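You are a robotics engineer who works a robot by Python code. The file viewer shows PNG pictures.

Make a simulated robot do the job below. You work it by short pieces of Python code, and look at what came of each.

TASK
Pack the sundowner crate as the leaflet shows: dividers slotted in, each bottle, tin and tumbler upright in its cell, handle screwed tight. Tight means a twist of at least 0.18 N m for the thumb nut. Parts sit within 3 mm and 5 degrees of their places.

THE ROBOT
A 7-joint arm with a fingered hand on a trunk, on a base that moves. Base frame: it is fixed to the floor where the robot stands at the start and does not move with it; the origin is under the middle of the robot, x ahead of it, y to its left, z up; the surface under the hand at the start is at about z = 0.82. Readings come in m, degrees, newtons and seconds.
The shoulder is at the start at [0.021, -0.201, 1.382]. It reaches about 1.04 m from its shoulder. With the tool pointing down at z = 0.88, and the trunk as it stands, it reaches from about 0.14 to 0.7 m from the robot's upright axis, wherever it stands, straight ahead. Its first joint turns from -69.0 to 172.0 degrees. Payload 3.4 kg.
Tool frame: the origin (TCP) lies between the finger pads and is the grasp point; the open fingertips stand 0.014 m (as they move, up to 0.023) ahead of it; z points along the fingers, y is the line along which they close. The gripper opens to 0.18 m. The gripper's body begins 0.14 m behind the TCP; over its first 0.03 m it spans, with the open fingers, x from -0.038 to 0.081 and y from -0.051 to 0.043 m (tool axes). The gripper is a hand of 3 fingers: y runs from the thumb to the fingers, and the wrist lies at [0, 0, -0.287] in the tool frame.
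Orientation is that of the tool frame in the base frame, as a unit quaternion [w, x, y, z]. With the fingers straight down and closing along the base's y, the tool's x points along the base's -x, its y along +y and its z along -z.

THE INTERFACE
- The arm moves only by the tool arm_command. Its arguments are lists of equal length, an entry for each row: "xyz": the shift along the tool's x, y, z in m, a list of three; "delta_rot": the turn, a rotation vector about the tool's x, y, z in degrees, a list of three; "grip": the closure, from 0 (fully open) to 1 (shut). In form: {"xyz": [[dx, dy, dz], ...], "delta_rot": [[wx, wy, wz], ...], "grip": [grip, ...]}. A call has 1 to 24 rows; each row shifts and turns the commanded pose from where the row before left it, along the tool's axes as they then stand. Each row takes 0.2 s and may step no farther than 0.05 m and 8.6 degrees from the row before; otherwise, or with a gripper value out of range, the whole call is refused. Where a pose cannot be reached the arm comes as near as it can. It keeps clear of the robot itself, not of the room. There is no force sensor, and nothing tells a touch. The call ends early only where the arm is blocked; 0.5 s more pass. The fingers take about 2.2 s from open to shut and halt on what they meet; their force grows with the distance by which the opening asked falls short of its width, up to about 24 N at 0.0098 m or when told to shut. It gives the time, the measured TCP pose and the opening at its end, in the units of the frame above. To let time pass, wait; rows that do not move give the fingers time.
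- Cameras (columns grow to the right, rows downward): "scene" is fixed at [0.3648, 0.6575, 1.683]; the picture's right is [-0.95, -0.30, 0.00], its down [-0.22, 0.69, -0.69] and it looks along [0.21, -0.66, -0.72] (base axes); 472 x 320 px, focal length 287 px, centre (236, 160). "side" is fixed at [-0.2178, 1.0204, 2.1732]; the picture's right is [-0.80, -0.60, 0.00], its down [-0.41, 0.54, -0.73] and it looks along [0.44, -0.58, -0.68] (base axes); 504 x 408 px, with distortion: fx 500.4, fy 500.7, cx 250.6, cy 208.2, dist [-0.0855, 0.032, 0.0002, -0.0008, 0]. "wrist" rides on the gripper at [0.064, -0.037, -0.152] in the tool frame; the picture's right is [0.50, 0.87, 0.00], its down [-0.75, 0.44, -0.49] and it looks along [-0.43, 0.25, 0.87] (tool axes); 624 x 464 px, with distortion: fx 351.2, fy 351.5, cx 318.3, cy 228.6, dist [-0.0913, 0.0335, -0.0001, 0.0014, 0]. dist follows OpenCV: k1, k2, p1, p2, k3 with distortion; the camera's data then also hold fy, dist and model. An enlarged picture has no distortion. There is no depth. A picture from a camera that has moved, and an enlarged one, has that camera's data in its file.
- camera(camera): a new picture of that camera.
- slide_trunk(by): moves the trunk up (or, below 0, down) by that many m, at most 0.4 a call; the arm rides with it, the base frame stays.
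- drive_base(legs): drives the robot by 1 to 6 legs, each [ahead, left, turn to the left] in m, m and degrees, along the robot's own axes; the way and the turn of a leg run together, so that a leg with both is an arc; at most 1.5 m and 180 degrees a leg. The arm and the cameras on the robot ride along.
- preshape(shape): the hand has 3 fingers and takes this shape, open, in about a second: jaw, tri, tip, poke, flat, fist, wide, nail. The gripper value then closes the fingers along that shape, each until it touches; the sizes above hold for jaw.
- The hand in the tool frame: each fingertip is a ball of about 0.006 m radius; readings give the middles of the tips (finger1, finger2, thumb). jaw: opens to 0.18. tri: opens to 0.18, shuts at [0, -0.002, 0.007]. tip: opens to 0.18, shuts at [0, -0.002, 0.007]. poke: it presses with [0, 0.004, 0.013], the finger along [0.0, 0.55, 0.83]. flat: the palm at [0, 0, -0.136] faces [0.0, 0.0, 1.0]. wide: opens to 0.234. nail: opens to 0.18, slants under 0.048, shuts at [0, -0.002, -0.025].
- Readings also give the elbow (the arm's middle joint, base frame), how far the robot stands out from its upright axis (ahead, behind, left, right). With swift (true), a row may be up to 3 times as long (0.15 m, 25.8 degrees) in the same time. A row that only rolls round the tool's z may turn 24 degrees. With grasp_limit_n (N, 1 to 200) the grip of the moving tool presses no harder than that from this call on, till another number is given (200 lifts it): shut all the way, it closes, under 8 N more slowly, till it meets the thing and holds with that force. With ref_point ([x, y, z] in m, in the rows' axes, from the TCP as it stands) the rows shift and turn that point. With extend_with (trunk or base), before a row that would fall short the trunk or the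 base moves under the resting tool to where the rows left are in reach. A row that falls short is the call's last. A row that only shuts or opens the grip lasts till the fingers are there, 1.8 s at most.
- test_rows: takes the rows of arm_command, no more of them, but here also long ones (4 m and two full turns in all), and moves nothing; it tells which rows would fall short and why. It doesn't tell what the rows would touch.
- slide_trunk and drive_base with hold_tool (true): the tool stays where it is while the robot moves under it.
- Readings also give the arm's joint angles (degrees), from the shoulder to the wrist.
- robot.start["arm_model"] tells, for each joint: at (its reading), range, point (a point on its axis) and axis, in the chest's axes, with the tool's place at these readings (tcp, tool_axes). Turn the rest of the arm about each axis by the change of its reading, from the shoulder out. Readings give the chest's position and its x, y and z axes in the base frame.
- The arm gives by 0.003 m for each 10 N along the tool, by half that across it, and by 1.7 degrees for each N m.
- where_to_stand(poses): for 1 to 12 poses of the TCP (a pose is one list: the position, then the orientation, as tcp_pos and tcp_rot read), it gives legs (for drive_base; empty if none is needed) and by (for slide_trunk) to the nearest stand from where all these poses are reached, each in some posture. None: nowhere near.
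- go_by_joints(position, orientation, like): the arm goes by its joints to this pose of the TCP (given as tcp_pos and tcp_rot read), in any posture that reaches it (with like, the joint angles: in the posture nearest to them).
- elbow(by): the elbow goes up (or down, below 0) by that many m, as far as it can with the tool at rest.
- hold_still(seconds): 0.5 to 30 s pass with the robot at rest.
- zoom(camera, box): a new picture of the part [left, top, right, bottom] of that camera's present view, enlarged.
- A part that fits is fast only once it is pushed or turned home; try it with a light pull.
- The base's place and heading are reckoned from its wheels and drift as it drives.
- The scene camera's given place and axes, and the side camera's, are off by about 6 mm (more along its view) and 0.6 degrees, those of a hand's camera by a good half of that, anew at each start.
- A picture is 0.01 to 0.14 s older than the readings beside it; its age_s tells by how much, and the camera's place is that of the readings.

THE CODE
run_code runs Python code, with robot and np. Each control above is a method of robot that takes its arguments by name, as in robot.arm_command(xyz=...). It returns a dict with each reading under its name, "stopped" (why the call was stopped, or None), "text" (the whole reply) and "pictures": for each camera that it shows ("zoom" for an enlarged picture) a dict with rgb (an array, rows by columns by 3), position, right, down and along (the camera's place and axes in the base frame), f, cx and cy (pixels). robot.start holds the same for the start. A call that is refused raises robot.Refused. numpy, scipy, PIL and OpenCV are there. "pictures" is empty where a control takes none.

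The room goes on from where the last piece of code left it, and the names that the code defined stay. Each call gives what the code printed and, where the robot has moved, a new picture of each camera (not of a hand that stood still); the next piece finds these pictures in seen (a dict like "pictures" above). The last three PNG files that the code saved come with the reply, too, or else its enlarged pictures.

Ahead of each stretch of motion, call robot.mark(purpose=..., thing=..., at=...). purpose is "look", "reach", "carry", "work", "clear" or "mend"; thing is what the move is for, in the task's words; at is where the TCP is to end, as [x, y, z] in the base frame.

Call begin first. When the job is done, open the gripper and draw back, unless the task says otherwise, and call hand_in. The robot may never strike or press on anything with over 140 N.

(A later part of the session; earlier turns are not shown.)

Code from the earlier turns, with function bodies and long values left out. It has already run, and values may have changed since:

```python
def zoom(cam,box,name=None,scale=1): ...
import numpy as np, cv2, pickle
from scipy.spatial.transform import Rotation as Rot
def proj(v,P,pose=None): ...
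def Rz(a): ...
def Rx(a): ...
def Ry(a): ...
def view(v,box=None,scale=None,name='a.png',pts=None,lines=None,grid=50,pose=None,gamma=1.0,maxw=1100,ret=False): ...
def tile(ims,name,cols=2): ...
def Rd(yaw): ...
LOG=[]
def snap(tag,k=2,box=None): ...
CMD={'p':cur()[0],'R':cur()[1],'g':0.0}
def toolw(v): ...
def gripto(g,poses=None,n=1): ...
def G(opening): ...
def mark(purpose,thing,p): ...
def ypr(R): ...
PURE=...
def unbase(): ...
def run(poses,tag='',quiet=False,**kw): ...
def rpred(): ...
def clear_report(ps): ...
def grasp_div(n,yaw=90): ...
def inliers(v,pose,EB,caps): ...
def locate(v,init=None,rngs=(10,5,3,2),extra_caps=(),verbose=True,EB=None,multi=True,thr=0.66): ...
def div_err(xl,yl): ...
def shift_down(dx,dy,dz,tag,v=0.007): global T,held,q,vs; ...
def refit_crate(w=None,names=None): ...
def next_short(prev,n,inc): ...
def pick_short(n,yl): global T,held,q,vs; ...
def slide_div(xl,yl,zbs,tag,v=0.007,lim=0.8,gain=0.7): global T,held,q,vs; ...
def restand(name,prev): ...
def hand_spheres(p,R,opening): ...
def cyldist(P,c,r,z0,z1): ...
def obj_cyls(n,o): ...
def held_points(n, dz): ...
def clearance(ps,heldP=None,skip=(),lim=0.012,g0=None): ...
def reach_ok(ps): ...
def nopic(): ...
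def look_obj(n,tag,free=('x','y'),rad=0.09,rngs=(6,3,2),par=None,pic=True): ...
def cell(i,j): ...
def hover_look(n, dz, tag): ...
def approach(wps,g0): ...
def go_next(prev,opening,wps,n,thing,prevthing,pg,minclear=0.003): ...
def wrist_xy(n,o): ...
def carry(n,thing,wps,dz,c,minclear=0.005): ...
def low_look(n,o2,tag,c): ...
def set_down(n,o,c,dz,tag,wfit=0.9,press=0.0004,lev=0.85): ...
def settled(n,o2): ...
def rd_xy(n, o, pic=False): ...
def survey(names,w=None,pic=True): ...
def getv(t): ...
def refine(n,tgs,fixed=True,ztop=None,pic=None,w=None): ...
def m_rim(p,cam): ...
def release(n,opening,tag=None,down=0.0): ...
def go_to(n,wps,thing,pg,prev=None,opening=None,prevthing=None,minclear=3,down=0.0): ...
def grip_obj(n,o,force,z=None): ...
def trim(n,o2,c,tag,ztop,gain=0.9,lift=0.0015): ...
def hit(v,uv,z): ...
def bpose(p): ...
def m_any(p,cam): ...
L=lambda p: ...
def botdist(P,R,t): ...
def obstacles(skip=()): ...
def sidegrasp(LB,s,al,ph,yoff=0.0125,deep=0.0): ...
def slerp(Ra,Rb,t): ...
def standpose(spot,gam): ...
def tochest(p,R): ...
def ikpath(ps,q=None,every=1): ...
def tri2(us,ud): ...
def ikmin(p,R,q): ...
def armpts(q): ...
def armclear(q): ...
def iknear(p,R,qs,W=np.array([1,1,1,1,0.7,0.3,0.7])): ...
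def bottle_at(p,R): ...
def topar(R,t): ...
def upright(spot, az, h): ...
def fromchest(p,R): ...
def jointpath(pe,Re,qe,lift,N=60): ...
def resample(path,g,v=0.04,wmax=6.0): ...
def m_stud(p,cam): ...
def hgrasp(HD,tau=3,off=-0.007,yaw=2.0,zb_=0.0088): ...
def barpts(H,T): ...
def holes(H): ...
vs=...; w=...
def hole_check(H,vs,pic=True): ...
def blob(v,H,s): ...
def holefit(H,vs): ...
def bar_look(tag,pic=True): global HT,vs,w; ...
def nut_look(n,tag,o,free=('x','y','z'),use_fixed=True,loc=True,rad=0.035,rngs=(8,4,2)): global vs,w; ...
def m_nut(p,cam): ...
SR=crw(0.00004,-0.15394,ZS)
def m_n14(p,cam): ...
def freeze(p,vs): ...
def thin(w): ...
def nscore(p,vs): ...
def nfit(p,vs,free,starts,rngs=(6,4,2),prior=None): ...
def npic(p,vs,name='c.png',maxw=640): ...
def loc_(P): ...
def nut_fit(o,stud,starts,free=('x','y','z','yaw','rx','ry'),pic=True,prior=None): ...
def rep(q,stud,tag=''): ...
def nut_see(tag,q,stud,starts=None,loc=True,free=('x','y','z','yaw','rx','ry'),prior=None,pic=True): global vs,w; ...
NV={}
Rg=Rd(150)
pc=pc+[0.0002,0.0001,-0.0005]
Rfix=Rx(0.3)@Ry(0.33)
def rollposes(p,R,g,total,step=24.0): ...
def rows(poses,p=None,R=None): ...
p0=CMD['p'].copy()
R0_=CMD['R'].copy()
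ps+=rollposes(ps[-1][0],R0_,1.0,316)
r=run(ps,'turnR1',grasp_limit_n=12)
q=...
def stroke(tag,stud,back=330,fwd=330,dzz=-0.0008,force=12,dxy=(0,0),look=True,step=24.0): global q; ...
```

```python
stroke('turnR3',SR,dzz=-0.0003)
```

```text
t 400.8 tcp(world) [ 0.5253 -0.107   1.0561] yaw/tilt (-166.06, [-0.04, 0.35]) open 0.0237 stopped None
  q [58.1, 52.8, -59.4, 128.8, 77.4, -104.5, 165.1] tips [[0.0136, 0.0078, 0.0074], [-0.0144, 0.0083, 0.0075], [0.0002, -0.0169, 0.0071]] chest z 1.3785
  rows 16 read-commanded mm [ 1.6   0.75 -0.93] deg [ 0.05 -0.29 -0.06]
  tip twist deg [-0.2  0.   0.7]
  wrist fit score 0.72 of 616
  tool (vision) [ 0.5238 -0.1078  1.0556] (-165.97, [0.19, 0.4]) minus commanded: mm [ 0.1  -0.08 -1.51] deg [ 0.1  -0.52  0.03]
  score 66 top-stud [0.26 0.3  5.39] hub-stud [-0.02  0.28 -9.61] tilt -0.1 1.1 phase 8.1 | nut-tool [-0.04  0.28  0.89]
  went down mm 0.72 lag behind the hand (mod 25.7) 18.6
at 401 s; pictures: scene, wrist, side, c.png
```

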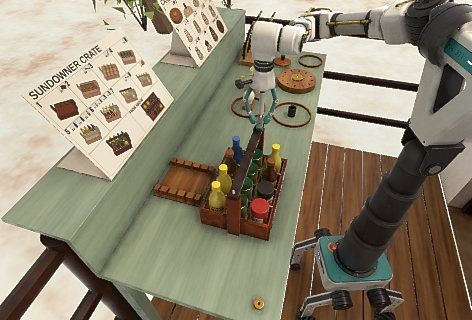

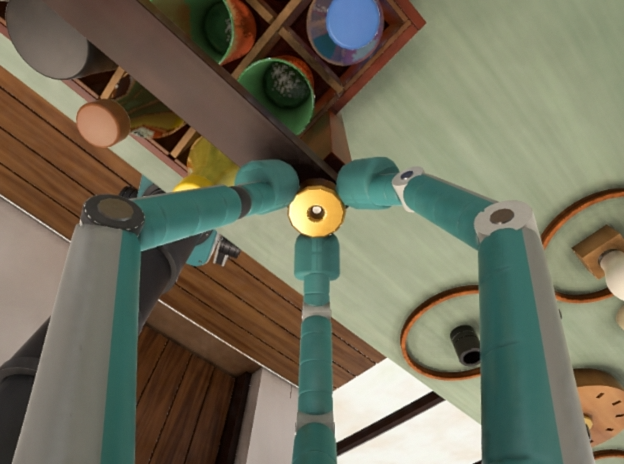

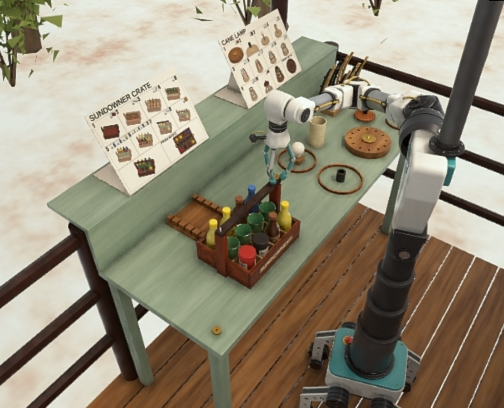

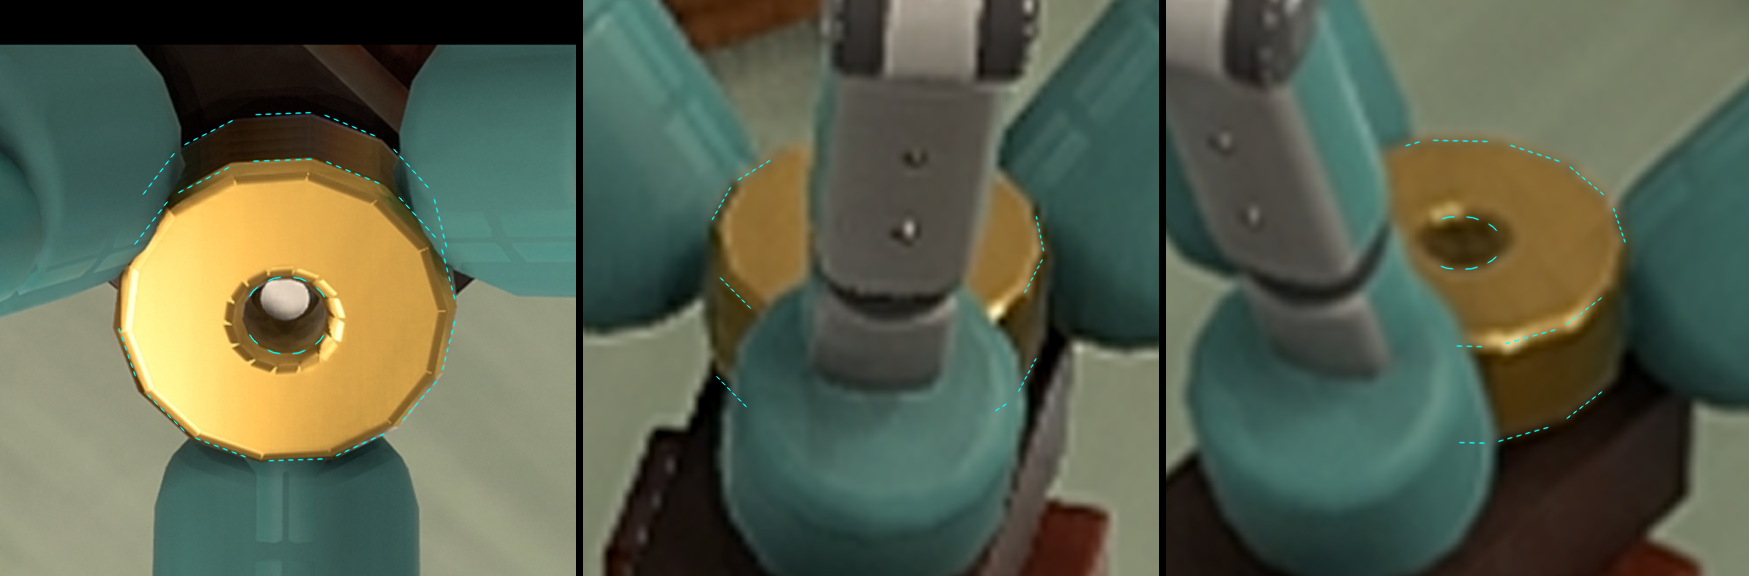

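```python
stroke('turnR4',SR,dzz=0.0004)
```

```text
t 409.6 tcp(world) [ 0.5228 -0.1082  1.0572] yaw/tilt (-165.83, [-0.17, 0.45]) open 0.0242 stopped None
  q [58.9, 53.0, -60.2, 128.7, 78.0, -104.1, 165.0] tips [[0.015, 0.0085, 0.0069], [-0.015, 0.0078, 0.0064], [0.0001, -0.0182, 0.0065]] chest z 1.3787
  rows 16 read-commanded mm [-0.92 -0.43 -0.23] deg [ 0.15 -0.16  0.16]
  tip twist deg [-0.5  2.5  0.3]
  wrist fit score 0.72 of 609
  tool (vision) [ 0.523  -0.1082  1.0565] (-165.7, [-0.04, 0.36]) minus commanded: mm [-0.71 -0.49 -0.97] deg [ 0.06 -0.3   0.3 ]
  score 60 top-stud [0.25 0.31 4.34] hub-stud [ -0.12   0.24 -10.65] tilt -0.3 1.4 phase 13.1 | nut-tool [ 0.76  0.7  -1.09]
  went down mm 1.05 lag behind the hand (mod 25.7) 0.7
at 410 s; pictures: scene, wrist, side, c.png
```

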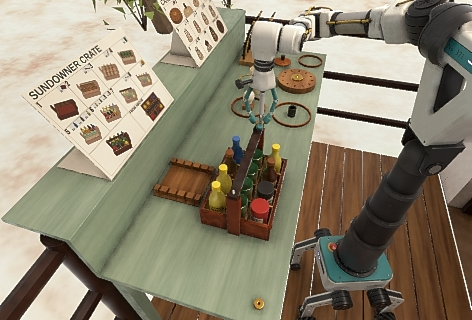

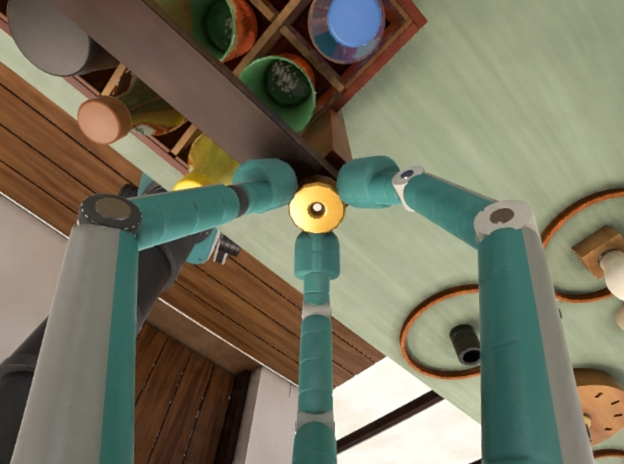

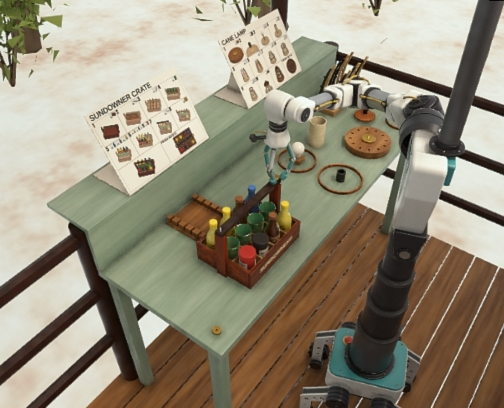

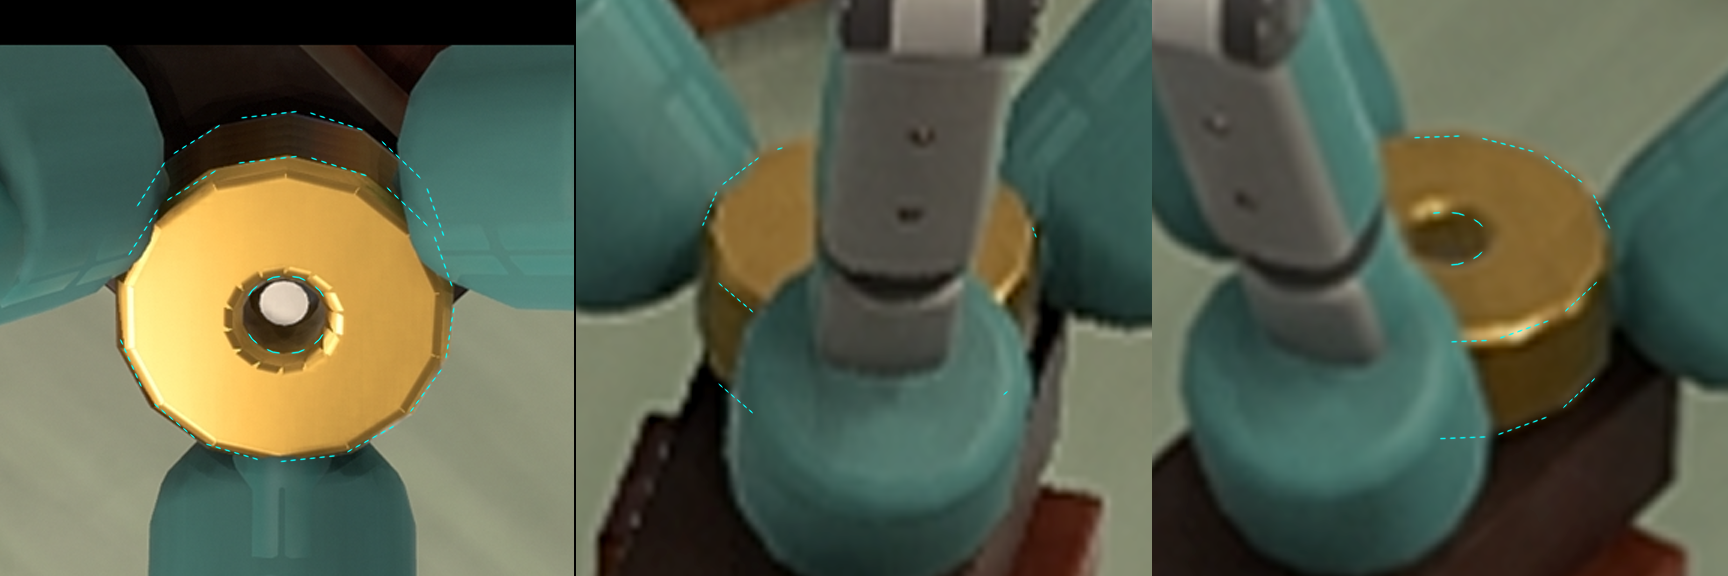

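```python
def phase14(v,q):
    im=cv2.GaussianBlur(v['rgb'].astype(np.float32).mean(2),(0,0),0.7); th=np.radians(np.arange(0,360,0.5)); best=None
    rr=np.arange(0.0105,0.0150,0.00005)
    def polar(cx,cy,z):
        P=np.stack([cx+np.outer(rr,np.cos(th)),cy+np.outer(rr,np.sin(th)),np.full((len(rr),len(th)),z)],-1).reshape(-1,3); U=(proj(v,P,v['pose'])-0.5).astype(np.float32)
        return cv2.remap(im,U[:,0].reshape(len(rr),-1),U[:,1].reshape(len(rr),-1),cv2.INTER_LINEAR)
    Gs=[np.minimum(np.abs(np.gradient(np.log(polar(q['x'],q['y'],z)+10),axis=0)),0.03) for z in(q['z'],q['z']-0.0009)]
    from scipy.ndimage import map_coordinates
    def sc(x):
        ph,r1,r2,dx,dy=x; s=0; a=(th-np.radians(ph))%(2*np.pi/14)-np.pi/14
        for Gm,r in zip(Gs,(r1,r2)):
            rad=r*1e-3*np.cos(np.pi/14)/np.cos(a)+(dx*np.cos(th)+dy*np.sin(th))*1e-3; s+=map_coordinates(Gm,[(rad-rr[0])/0.00005,np.arange(len(th))],order=1).mean()
        return -s
    from scipy.optimize import minimize
    res=[minimize(sc,[ph,12.9,13.8,dx,dy],method='Nelder-Mead',options=dict(initial_simplex=np.array([ph,12.9,13.8,dx,dy])+np.r_[np.zeros((1,5)),np.diag([3,0.15,0.15,0.15,0.15])],xatol=0.02,fatol=1e-6)) for ph in(0,6.4,12.9,19.3) for dx,dy in((0,0),(-0.25,-0.2))]
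    b=min(res,key=lambda s:s.fun); return b.x[0]%(360/14),b.x[1:].round(2),round(-b.fun,4)
hist={'centreR':8.13,'turnR1':7.03,'turnR2':6.11,'turnR3':5.39,'turnR4':4.34}
for t,z in hist.items(): print(t,phase14(NV[t][0],dict(x=SR[0]+0.0002,y=SR[1]+0.0002,z=SR[2]+z*1e-3)))
q['yaw']=phase14(NV['turnR4'][0],q)[0]
stroke('turnR5',SR,fwd=170,dzz=-0.0004); print(phase14(vs[0],q))
```

```text
centreR (np.float64(7.935442893497821), array([12.76, 14.01, -0.24,  0.01]), np.float64(0.0566))
turnR1 (np.float64(2.7914619019059446), array([12.71, 13.91, -0.29,  0.26]), np.float64(0.0544))
turnR2 (np.float64(5.398756353209778), array([13.09, 13.82, -0.11,  0.1 ]), np.float64(0.0516))
turnR3 (np.float64(10.979448926065402), array([12.7 , 12.93, -0.48,  0.36]), np.float64(0.0548))
turnR4 (np.float64(18.189432223252815), array([12.68, 12.95, -0.51,  0.3 ]), np.float64(0.0543))
t 417.4 tcp(world) [ 0.5244 -0.1073  1.0559] yaw/tilt (-5.7, [0.12, 0.23]) open 0.0238 stopped None
  q [65.0, 54.9, -67.8, 128.8, 79.3, -99.7, 5.8] tips [[0.0159, 0.0079, 0.0072], [-0.014, 0.0078, 0.0067], [0.0002, -0.0158, 0.0059]] chest z 1.3799
  rows 9 read-commanded mm [ 0.69  0.46 -1.13] deg [-0.07 -0.46  0.3 ]
  tip twist deg [-3.6  0.9  0.7]
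  wrist fit score 0.66 of 859
  tool (vision) [ 0.5253 -0.1075  1.0566] (-5.75, [-0.15, 0.08]) minus commanded: mm [ 1.63  0.22 -0.51] deg [-0.22 -0.18  0.25]
  score 83 top-stud [0.17 0.55 4.56] hub-stud [ -0.17   0.58 -10.44] tilt 0.1 1.3 phase 14.4 | nut-tool [-1.67  0.23 -0.93]
  went down mm -0.22 lag behind the hand (mod 25.7) 13.1
(np.float64(8.256210489037606), array([13.47, 13.77, -0.45,  0.03]), np.float64(0.0431))
at 417 s; pictures: scene, wrist, side, c.png
```

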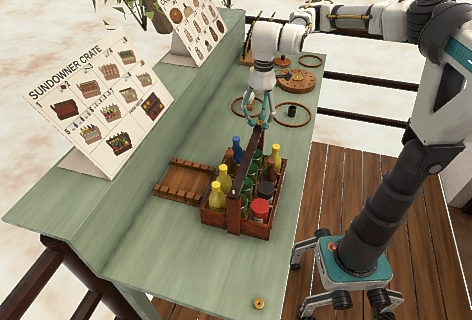

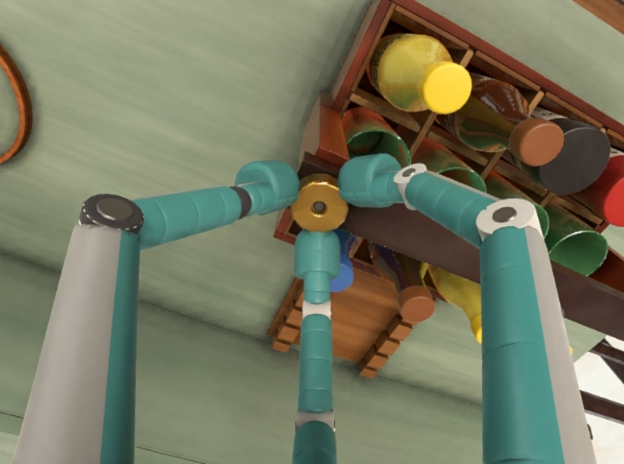

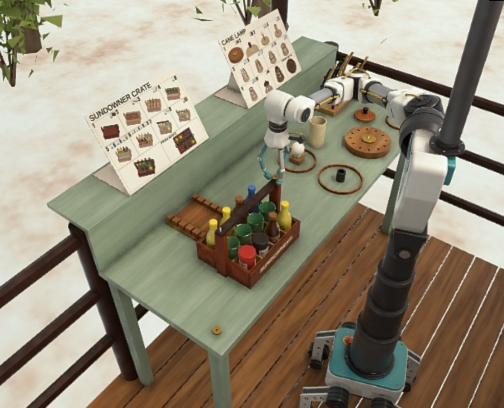

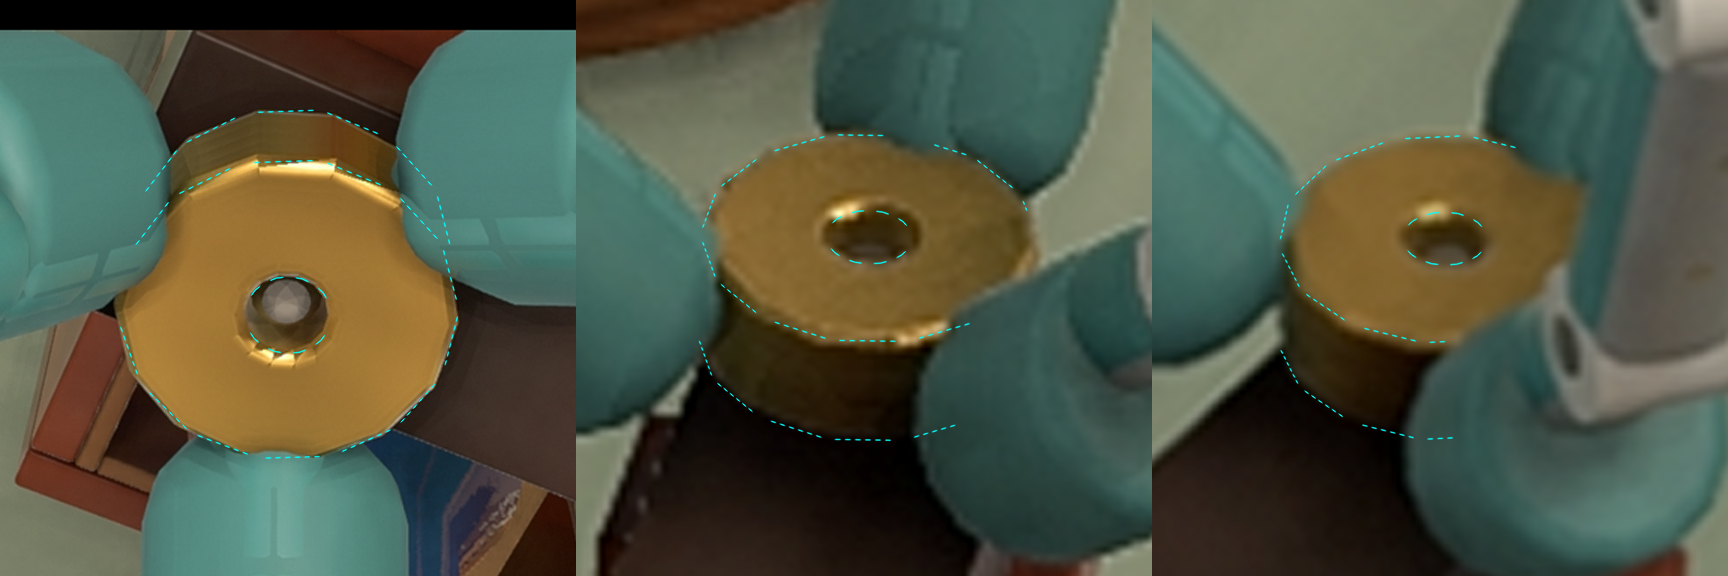

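```python
def cmp_nut(tags,name='d.png'):
    ims=[]
    for t in tags:
        v=NV[t][0]; c0=np.array([q['x'],q['y'],q['z']]); uv=proj(v,c0[None],v['pose'])[0]
        ims.append(view(v,[uv[0]-190,uv[1]-190,uv[0]+190,uv[1]+190],ret=True,gamma=0.9,grid=0,maxw=700))
    tile(ims,name,3)
def turn_on(tag,stud,fwd,force=None,step=24.0):
    global q
    unbase(); ps=rollposes(CMD['p'],CMD['R'],1.0,fwd,step); r=run(ps,tag,**({'grasp_limit_n':force} if force else {}))
    tp=np.array(r['fingertips']); print('  tip twist deg',((np.degrees(np.arctan2(tp[:,1],tp[:,0]))-[30,150,-90]+180)%360-180).round(1))
    q=nut_see(tag,{**q,'x':stud[0],'y':stud[1],'rx':0.0,'ry':0.0},stud,starts=[{'yaw':a,'z':d} for a in(0,8.5,17) for d in(-0.001,0.0)],prior={'rx':0.7,'ry':0.7},pic=False)
turn_on('turnR5b',SR,160); cmp_nut(['turnR4','turnR5','turnR5b'])
```

```text
t 419.6 tcp(world) [ 0.5264 -0.1055  1.0573] yaw/tilt (-165.72, [0.07, 0.36]) open 0.0193 stopped None
  q [58.2, 52.7, -60.0, 128.5, 77.0, -104.1, 164.7] tips [[0.0109, -0.0075, 0.0041], [-0.0052, 0.0179, 0.0054], [0.0002, -0.0146, 0.0061]] chest z 1.3826
  rows 8 read-commanded mm [2.71 2.24 0.27] deg [ 0.06 -0.4   0.28]
  tip twist deg [-64.5 -43.8   0.8]
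  wrist fit score 0.74 of 399
  tool (vision) [ 0.5257 -0.1056  1.0557] (-165.65, [0.18, 0.34]) minus commanded: mm [ 1.99  2.12 -1.33] deg [ 0.04 -0.51  0.35]
  score 58 top-stud [ 0.1  -0.44  3.69] hub-stud [  0.74   0.6  -11.26] tilt 4.0 -2.4 phase 23.8 | nut-tool [-2.09 -2.66 -0.98]
at 420 s; pictures: scene, wrist, side, d.png
```

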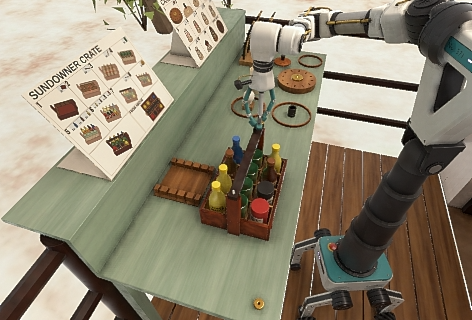

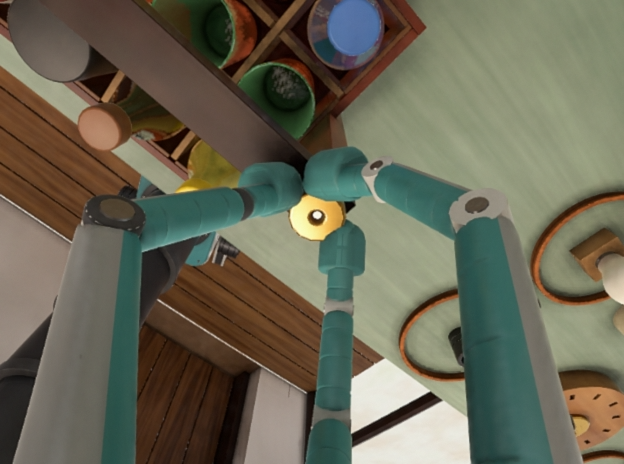

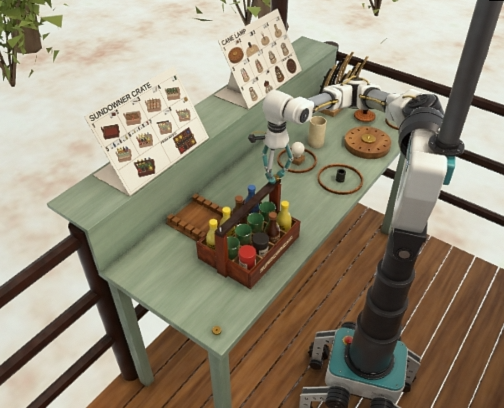

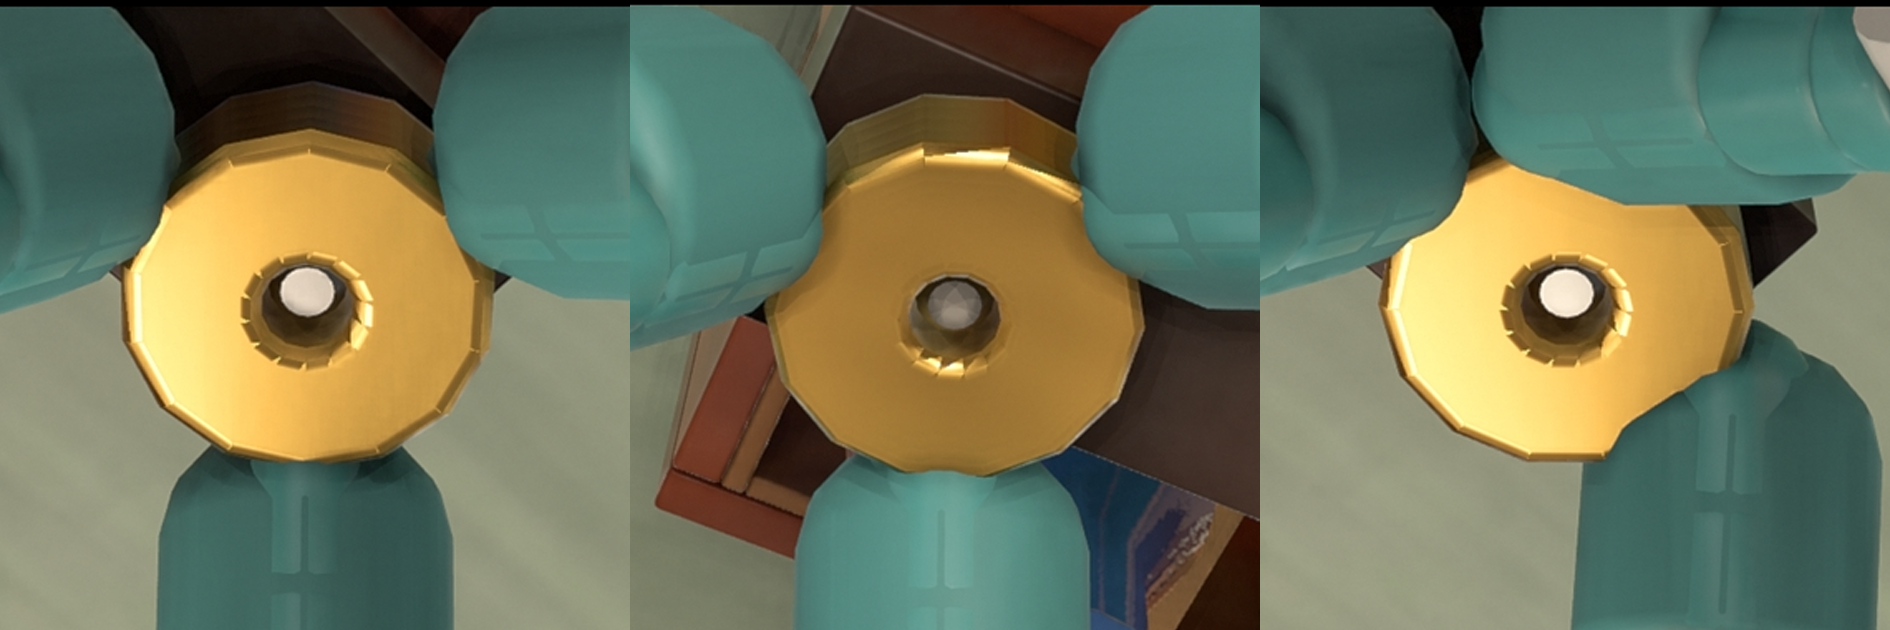

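```python
def rect_nut(v,stud,ztop,size=560,half=0.0175):
    g=np.linspace(-half,half,size); X,Y=np.meshgrid(g,-g); P=np.c_[stud[0]+X.ravel(),stud[1]+Y.ravel(),np.full(X.size,stud[2]+ztop)]; U=(proj(v,P,v['pose'])-0.5).astype(np.float32)
    return cv2.remap(v['rgb'],U[:,0].reshape(size,size),U[:,1].reshape(size,size),cv2.INTER_CUBIC)
TQ=[]
def tq_look(tag,stud,ztop=0.0037):
    global w
    w=snap(tag,2); c0=stud+[0,0,0.0]; locate(w,init=rpred(),thr=0.6,extra_caps=[(c0,c0,0.017)],verbose=False)
    uv=proj(w,c0[None],w['pose'])[0]/2; z=zoom('wrist',[uv[0]-78,uv[1]-58,uv[0]+78,uv[1]+58]); z=dict(z,cam='wrist',pose=w['pose'],caps=[],rs=1.5,tag=tag); NV[tag]=[z]
    p,R=toolw(w); lag=np.degrees(Rot.from_matrix(R@PURE['R'].T).as_rotvec()); d=PURE['R'].T@(p-PURE['p'])*1000; tp=w['tips']*1000
    lat=[tp[0]@[-0.5,0.866,0],tp[1]@[-0.5,-0.866,0],tp[2][0]]; nut=R.T@(stud-p)*1000
    print(tag,'score %.2f'%w['score'],'yaw',round(ypr(R)[0],2),'lag deg',lag.round(2),'J7',w['q'][6],'shift(tool) mm',d.round(2),'nut in tool',nut[:2].round(1),'lateral',np.round(lat,1),'tip z',tp[:,2].round(1))
    TQ.append((tag,rect_nut(z,stud,ztop)))
tq_look('seatR',SR)
unbase(); p0=CMD['p'].copy(); R0_=CMD['R'].copy(); go=G(0.038)
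ps=gripto(go)+rollposes(p0,R0_,go,-93); mark('work','thumb nut',p0); run(ps,'tightRback',quiet=True)
tq_look('openR',SR)
tile([x[1] for x in TQ[-2:]],'d.png',3)
```

```text
seatR score 0.74 yaw -165.65 lag deg [ 0.03 -0.51  0.35] J7 164.7 shift(tool) mm [ 2.46 -1.59  1.31] nut in tool [-2.7  1.7] lateral [-11.9 -12.9   0.2] tip z [4.1 5.4 6.1]
openR score 0.76 yaw -72.86 lag deg [ 0.12 -0.19  0.14] J7 72.6 shift(tool) mm [-1.38  0.23  1.75] nut in tool [ 1.3 -0.4] lateral [ 0.  -0.5  0.5] tip z [7.5 6.4 7.3]
at 422 s; pictures: scene, wrist, side, d.png
```

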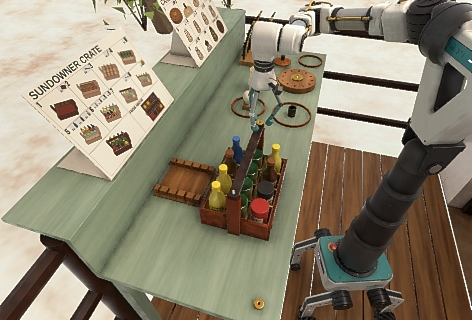

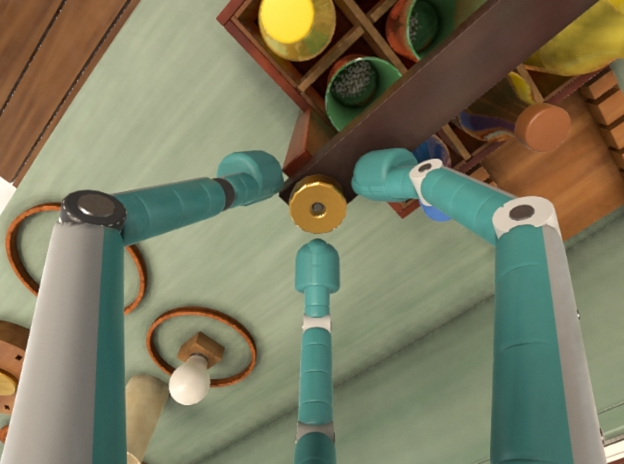

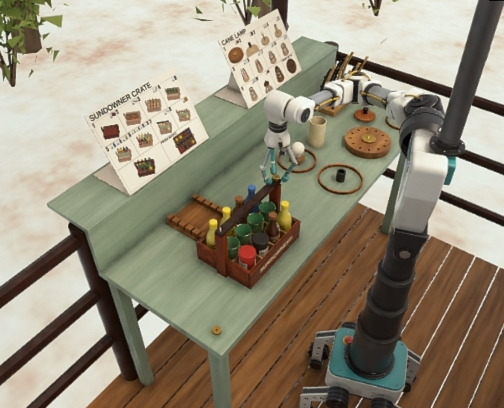

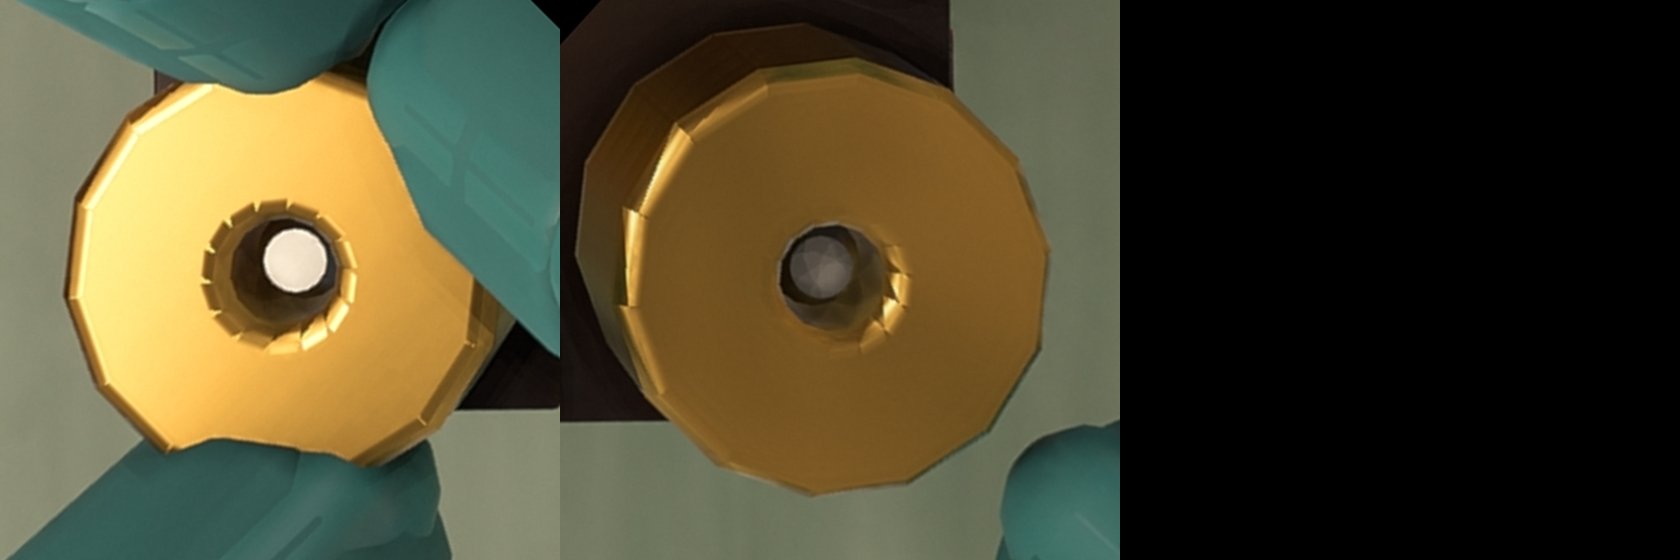

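```python
print([t for t,_ in TQ]); 
from PIL import Image
Image.fromarray(np.hstack([im for _,im in TQ])).save('d.png')
Image.fromarray(w['rgb']).save('e.png')
print(LOG[-1][1].keys())
```

```text
['seatR', 'openR']
dict_keys(['stopped', 'time', 'tcp_pos', 'tcp_rot', 'opening', 'shape', 'fingertips', 'joint angles', 'elbow', "joints allow a turn about the tool's z of", 'trunk travel left (down, up)', 'robot x, y, heading', 'stands out', 'chest position', 'chest axes', 'cmd', 'pure'])
at 422 s; pictures: d.png, e.png
```

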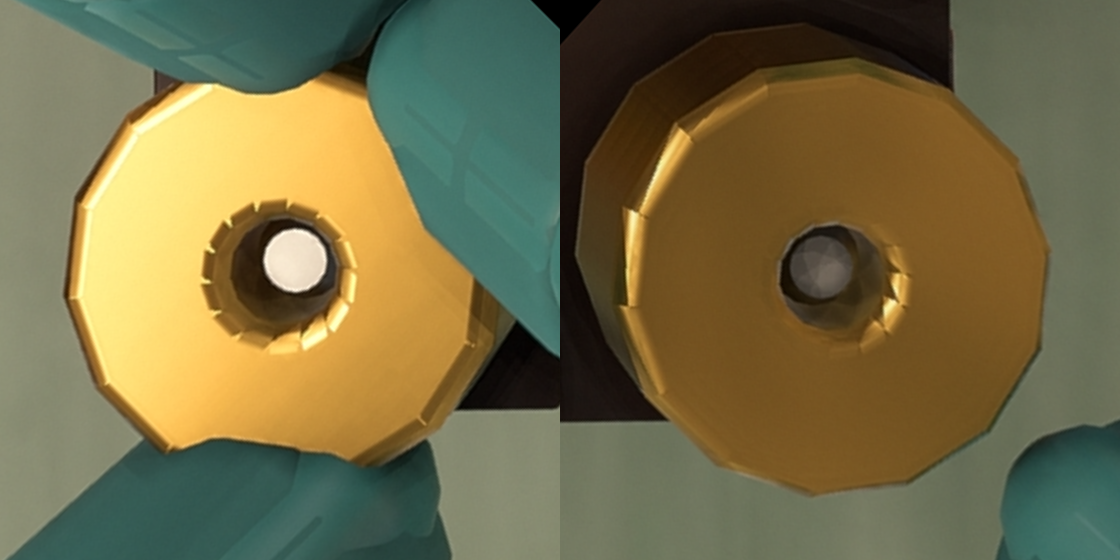

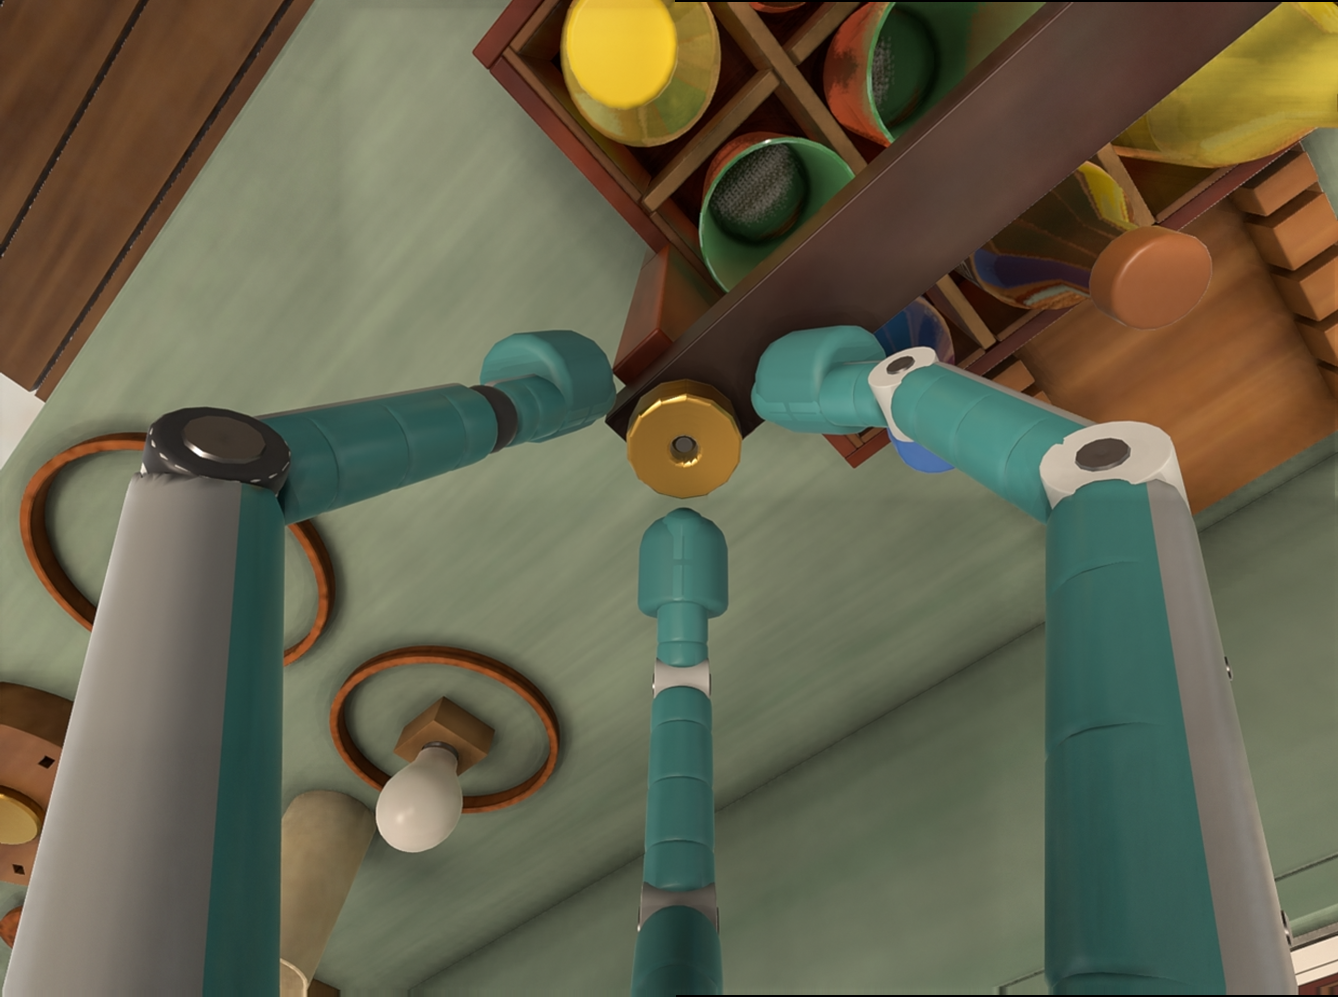

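```python
unbase(); p0=CMD['p'].copy(); R0_=CMD['R'].copy()
mark('work','right thumb nut',p0)
r=run([(p0,R0_,1.0)],'tightR0',grasp_limit_n=20)
tq_look('t0',SR)
r=run([(p0,R0_@Rz(5),1.0),(p0,R0_@Rz(10),1.0)],'tightR1')
tq_look('t10',SR)
Image.fromarray(np.hstack([im for _,im in TQ[-3:]])).save('d.png')
```

```text
t 423.2 tcp(world) [ 0.5248 -0.1078  1.0565] yaw/tilt (-73.13, [-0.09, 0.08]) open 0.0229 stopped None
  q [62.5, 54.1, -64.9, 128.6, 78.7, -101.5, 72.7] tips [[0.0143, 0.0094, 0.0072], [-0.014, 0.0093, 0.0074], [-0.0002, -0.0169, 0.0065]] chest z 1.3817
  rows 1 read-commanded mm [ 1.09 -0.05 -0.53] deg [-0.22 -0.24 -0.13]
t0 score 0.75 yaw -72.99 lag deg [ 0.11 -0.14  0.01] J7 72.7 shift(tool) mm [-1.19  0.63  1.38] nut in tool [ 1.1 -0.8] lateral [ 1.  -1.1 -0.2] tip z [7.2 7.4 6.5]
t 424.2 tcp(world) [ 0.5248 -0.108   1.0563] yaw/tilt (-83.08, [-0.25, 0.07]) open 0.0226 stopped None
  q [62.0, 53.9, -64.2, 128.4, 78.8, -101.8, 82.4] tips [[0.015, 0.0067, 0.0069], [-0.0117, 0.0103, 0.0062], [-0.0002, -0.0169, 0.0065]] chest z 1.3812
  rows 2 read-commanded mm [ 1.09 -0.25 -0.73] deg [-0.23 -0.08 -0.08]
t10 score 0.72 yaw -82.89 lag deg [0.11 0.08 0.11] J7 82.4 shift(tool) mm [-1.71  1.24  1.44] nut in tool [ 1.6 -1.4] lateral [-1.7 -3.1 -0.2] tip z [6.9 6.2 6.5]
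at 424 s; pictures: scene, wrist, side, d.png
```

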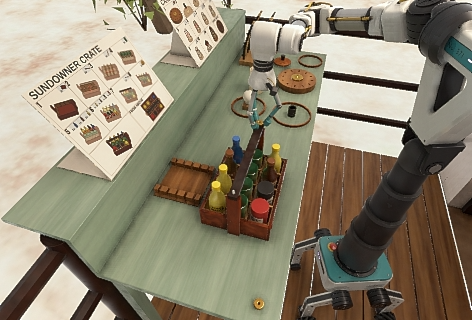

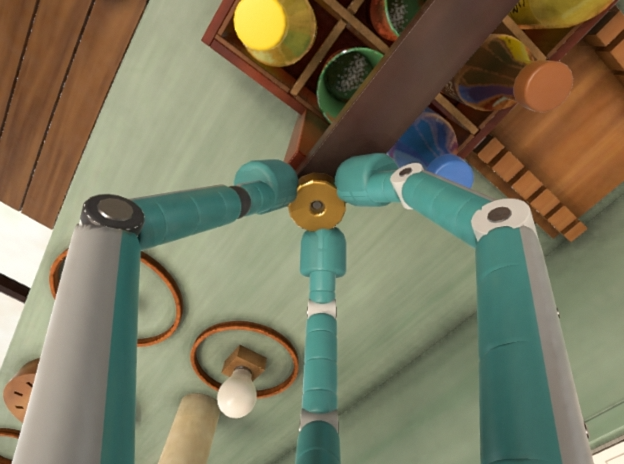

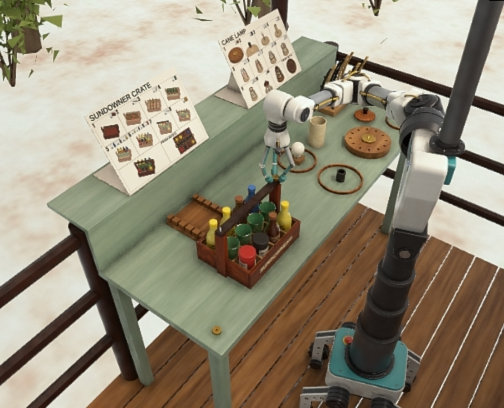

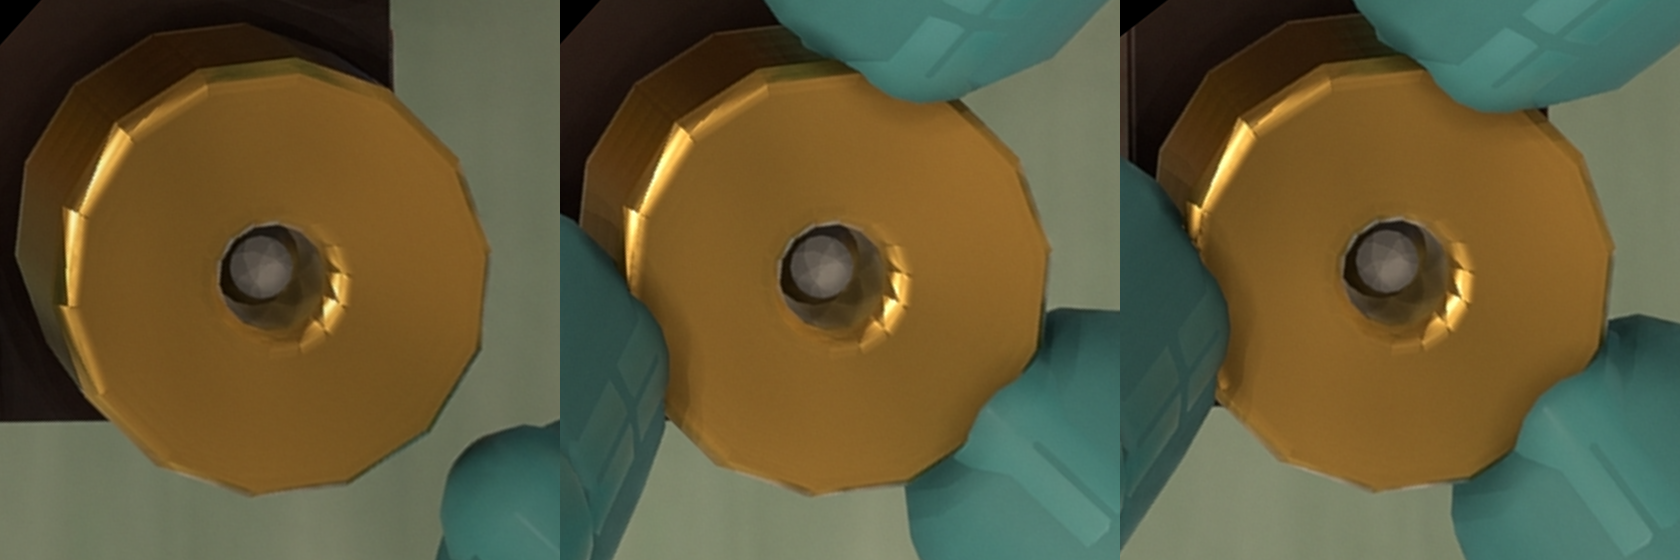

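```python
r=run([(p0,R0_@Rz(17),1.0)],'tightR2')
tq_look('t17',SR)
r=run([(p0,R0_@Rz(24),1.0)],'tightR3')
tq_look('t24',SR)
Image.fromarray(np.hstack([im for _,im in TQ[-3:]])).save('d.png')
```

```text
t 425.0 tcp(world) [ 0.5244 -0.1082  1.0563] yaw/tilt (-89.4, [-0.41, 0.25]) open 0.0228 stopped None
  q [61.7, 53.8, -63.8, 128.5, 78.7, -102.1, 88.9] tips [[0.0159, 0.0056, 0.0066], [-0.0108, 0.0113, 0.0067], [-0.0002, -0.0169, 0.0065]] chest z 1.3831
  rows 1 read-commanded mm [ 0.68 -0.44 -0.73] deg [-0.05  0.07  0.6 ]
t17 score 0.75 yaw -89.34 lag deg [0.21 0.12 0.65] J7 88.9 shift(tool) mm [-1.84  0.95  1.43] nut in tool [ 1.7 -1.1] lateral [-3.1 -4.4 -0.2] tip z [6.6 6.7 6.5]
t 425.8 tcp(world) [ 0.5243 -0.1083  1.0563] yaw/tilt (-96.45, [-0.25, -0.06]) open 0.0228 stopped None
  q [61.4, 53.5, -63.5, 128.5, 78.6, -102.7, 96.0] tips [[0.0159, 0.0056, 0.0066], [-0.0108, 0.0113, 0.0067], [-0.0002, -0.0169, 0.0065]] chest z 1.3831
  rows 1 read-commanded mm [ 0.58 -0.54 -0.73] deg [-0.36 -0.08  0.55]
t24 score 0.75 yaw -96.29 lag deg [-0.14  0.06  0.71] J7 96.0 shift(tool) mm [-1.96  1.11  1.5 ] nut in tool [ 1.8 -1.2] lateral [-3.1 -4.4 -0.2] tip z [6.6 6.7 6.5]
at 426 s; pictures: scene, wrist, side, d.png
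```

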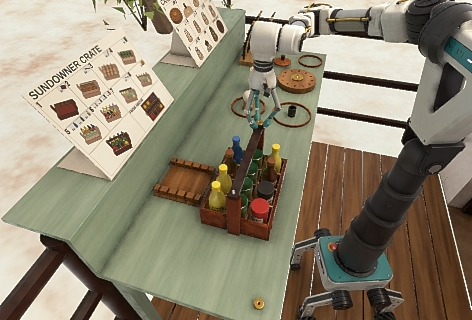

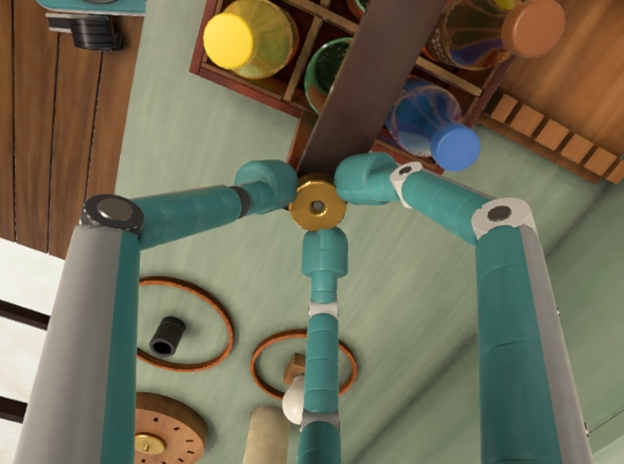

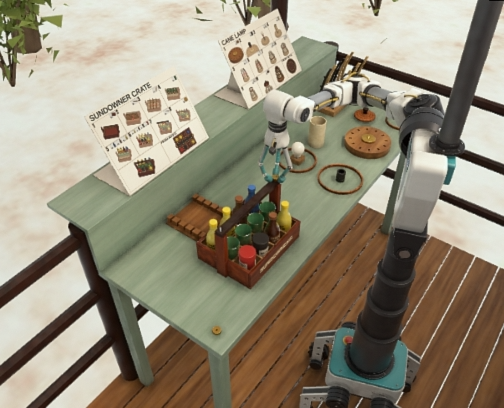

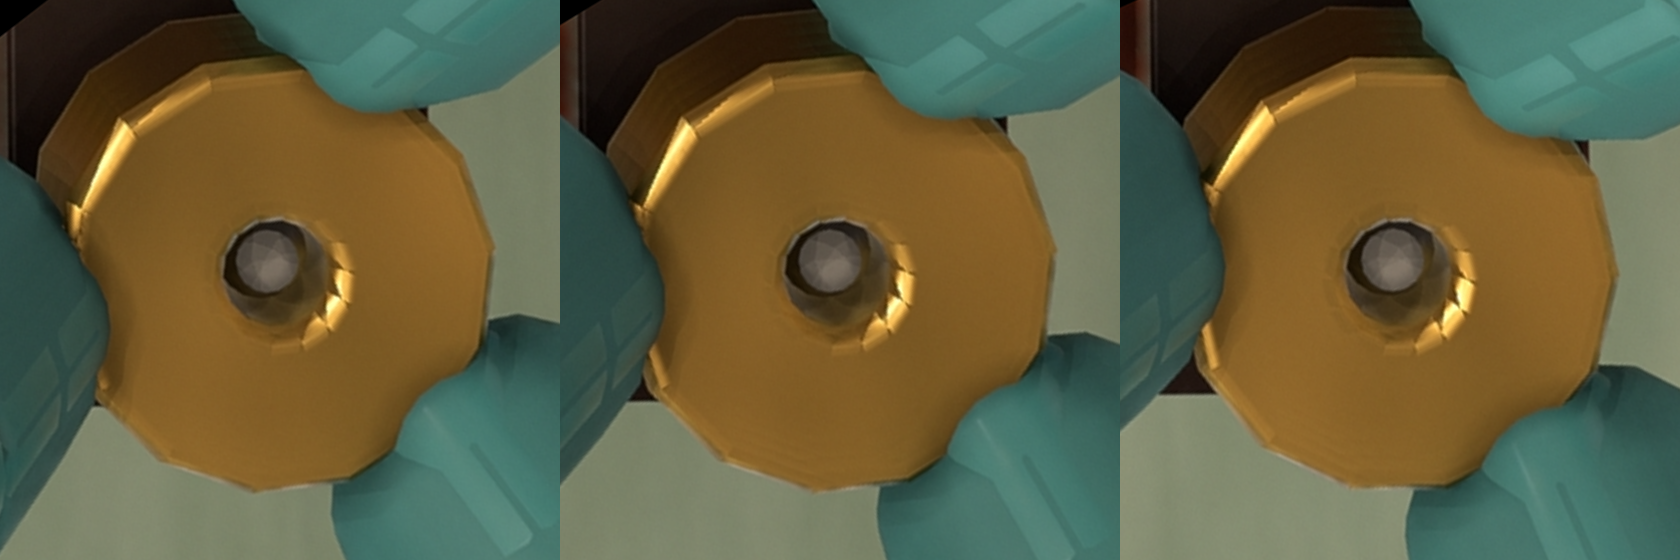

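```python
r=run([(p0,R0_@Rz(30),1.0),(p0,R0_@Rz(36),1.0)],'tightR4')
tq_look('t36',SR)
Image.fromarray(np.hstack([im for _,im in TQ[-3:]])).save('d.png')
```

```text
t 426.8 tcp(world) [ 0.5244 -0.1082  1.0563] yaw/tilt (-108.2, [-0.23, 0.13]) open 0.0233 stopped None
  q [60.6, 53.4, -62.7, 128.7, 78.2, -102.9, 107.8] tips [[0.0136, 0.0079, 0.0073], [-0.0116, 0.0093, 0.0057], [-0.0001, -0.0172, 0.007]] chest z 1.3831
  rows 2 read-commanded mm [ 0.68 -0.44 -0.73] deg [-0.17 -0.1   0.8 ]
t36 score 0.71 yaw -108.15 lag deg [ 0.03 -0.2   0.85] J7 107.8 shift(tool) mm [-1.66  1.33  1.32] nut in tool [ 1.5 -1.4] lateral [ 0.  -2.3 -0.1] tip z [7.3 5.7 7. ]
at 427 s; pictures: scene, wrist, side, d.png
```

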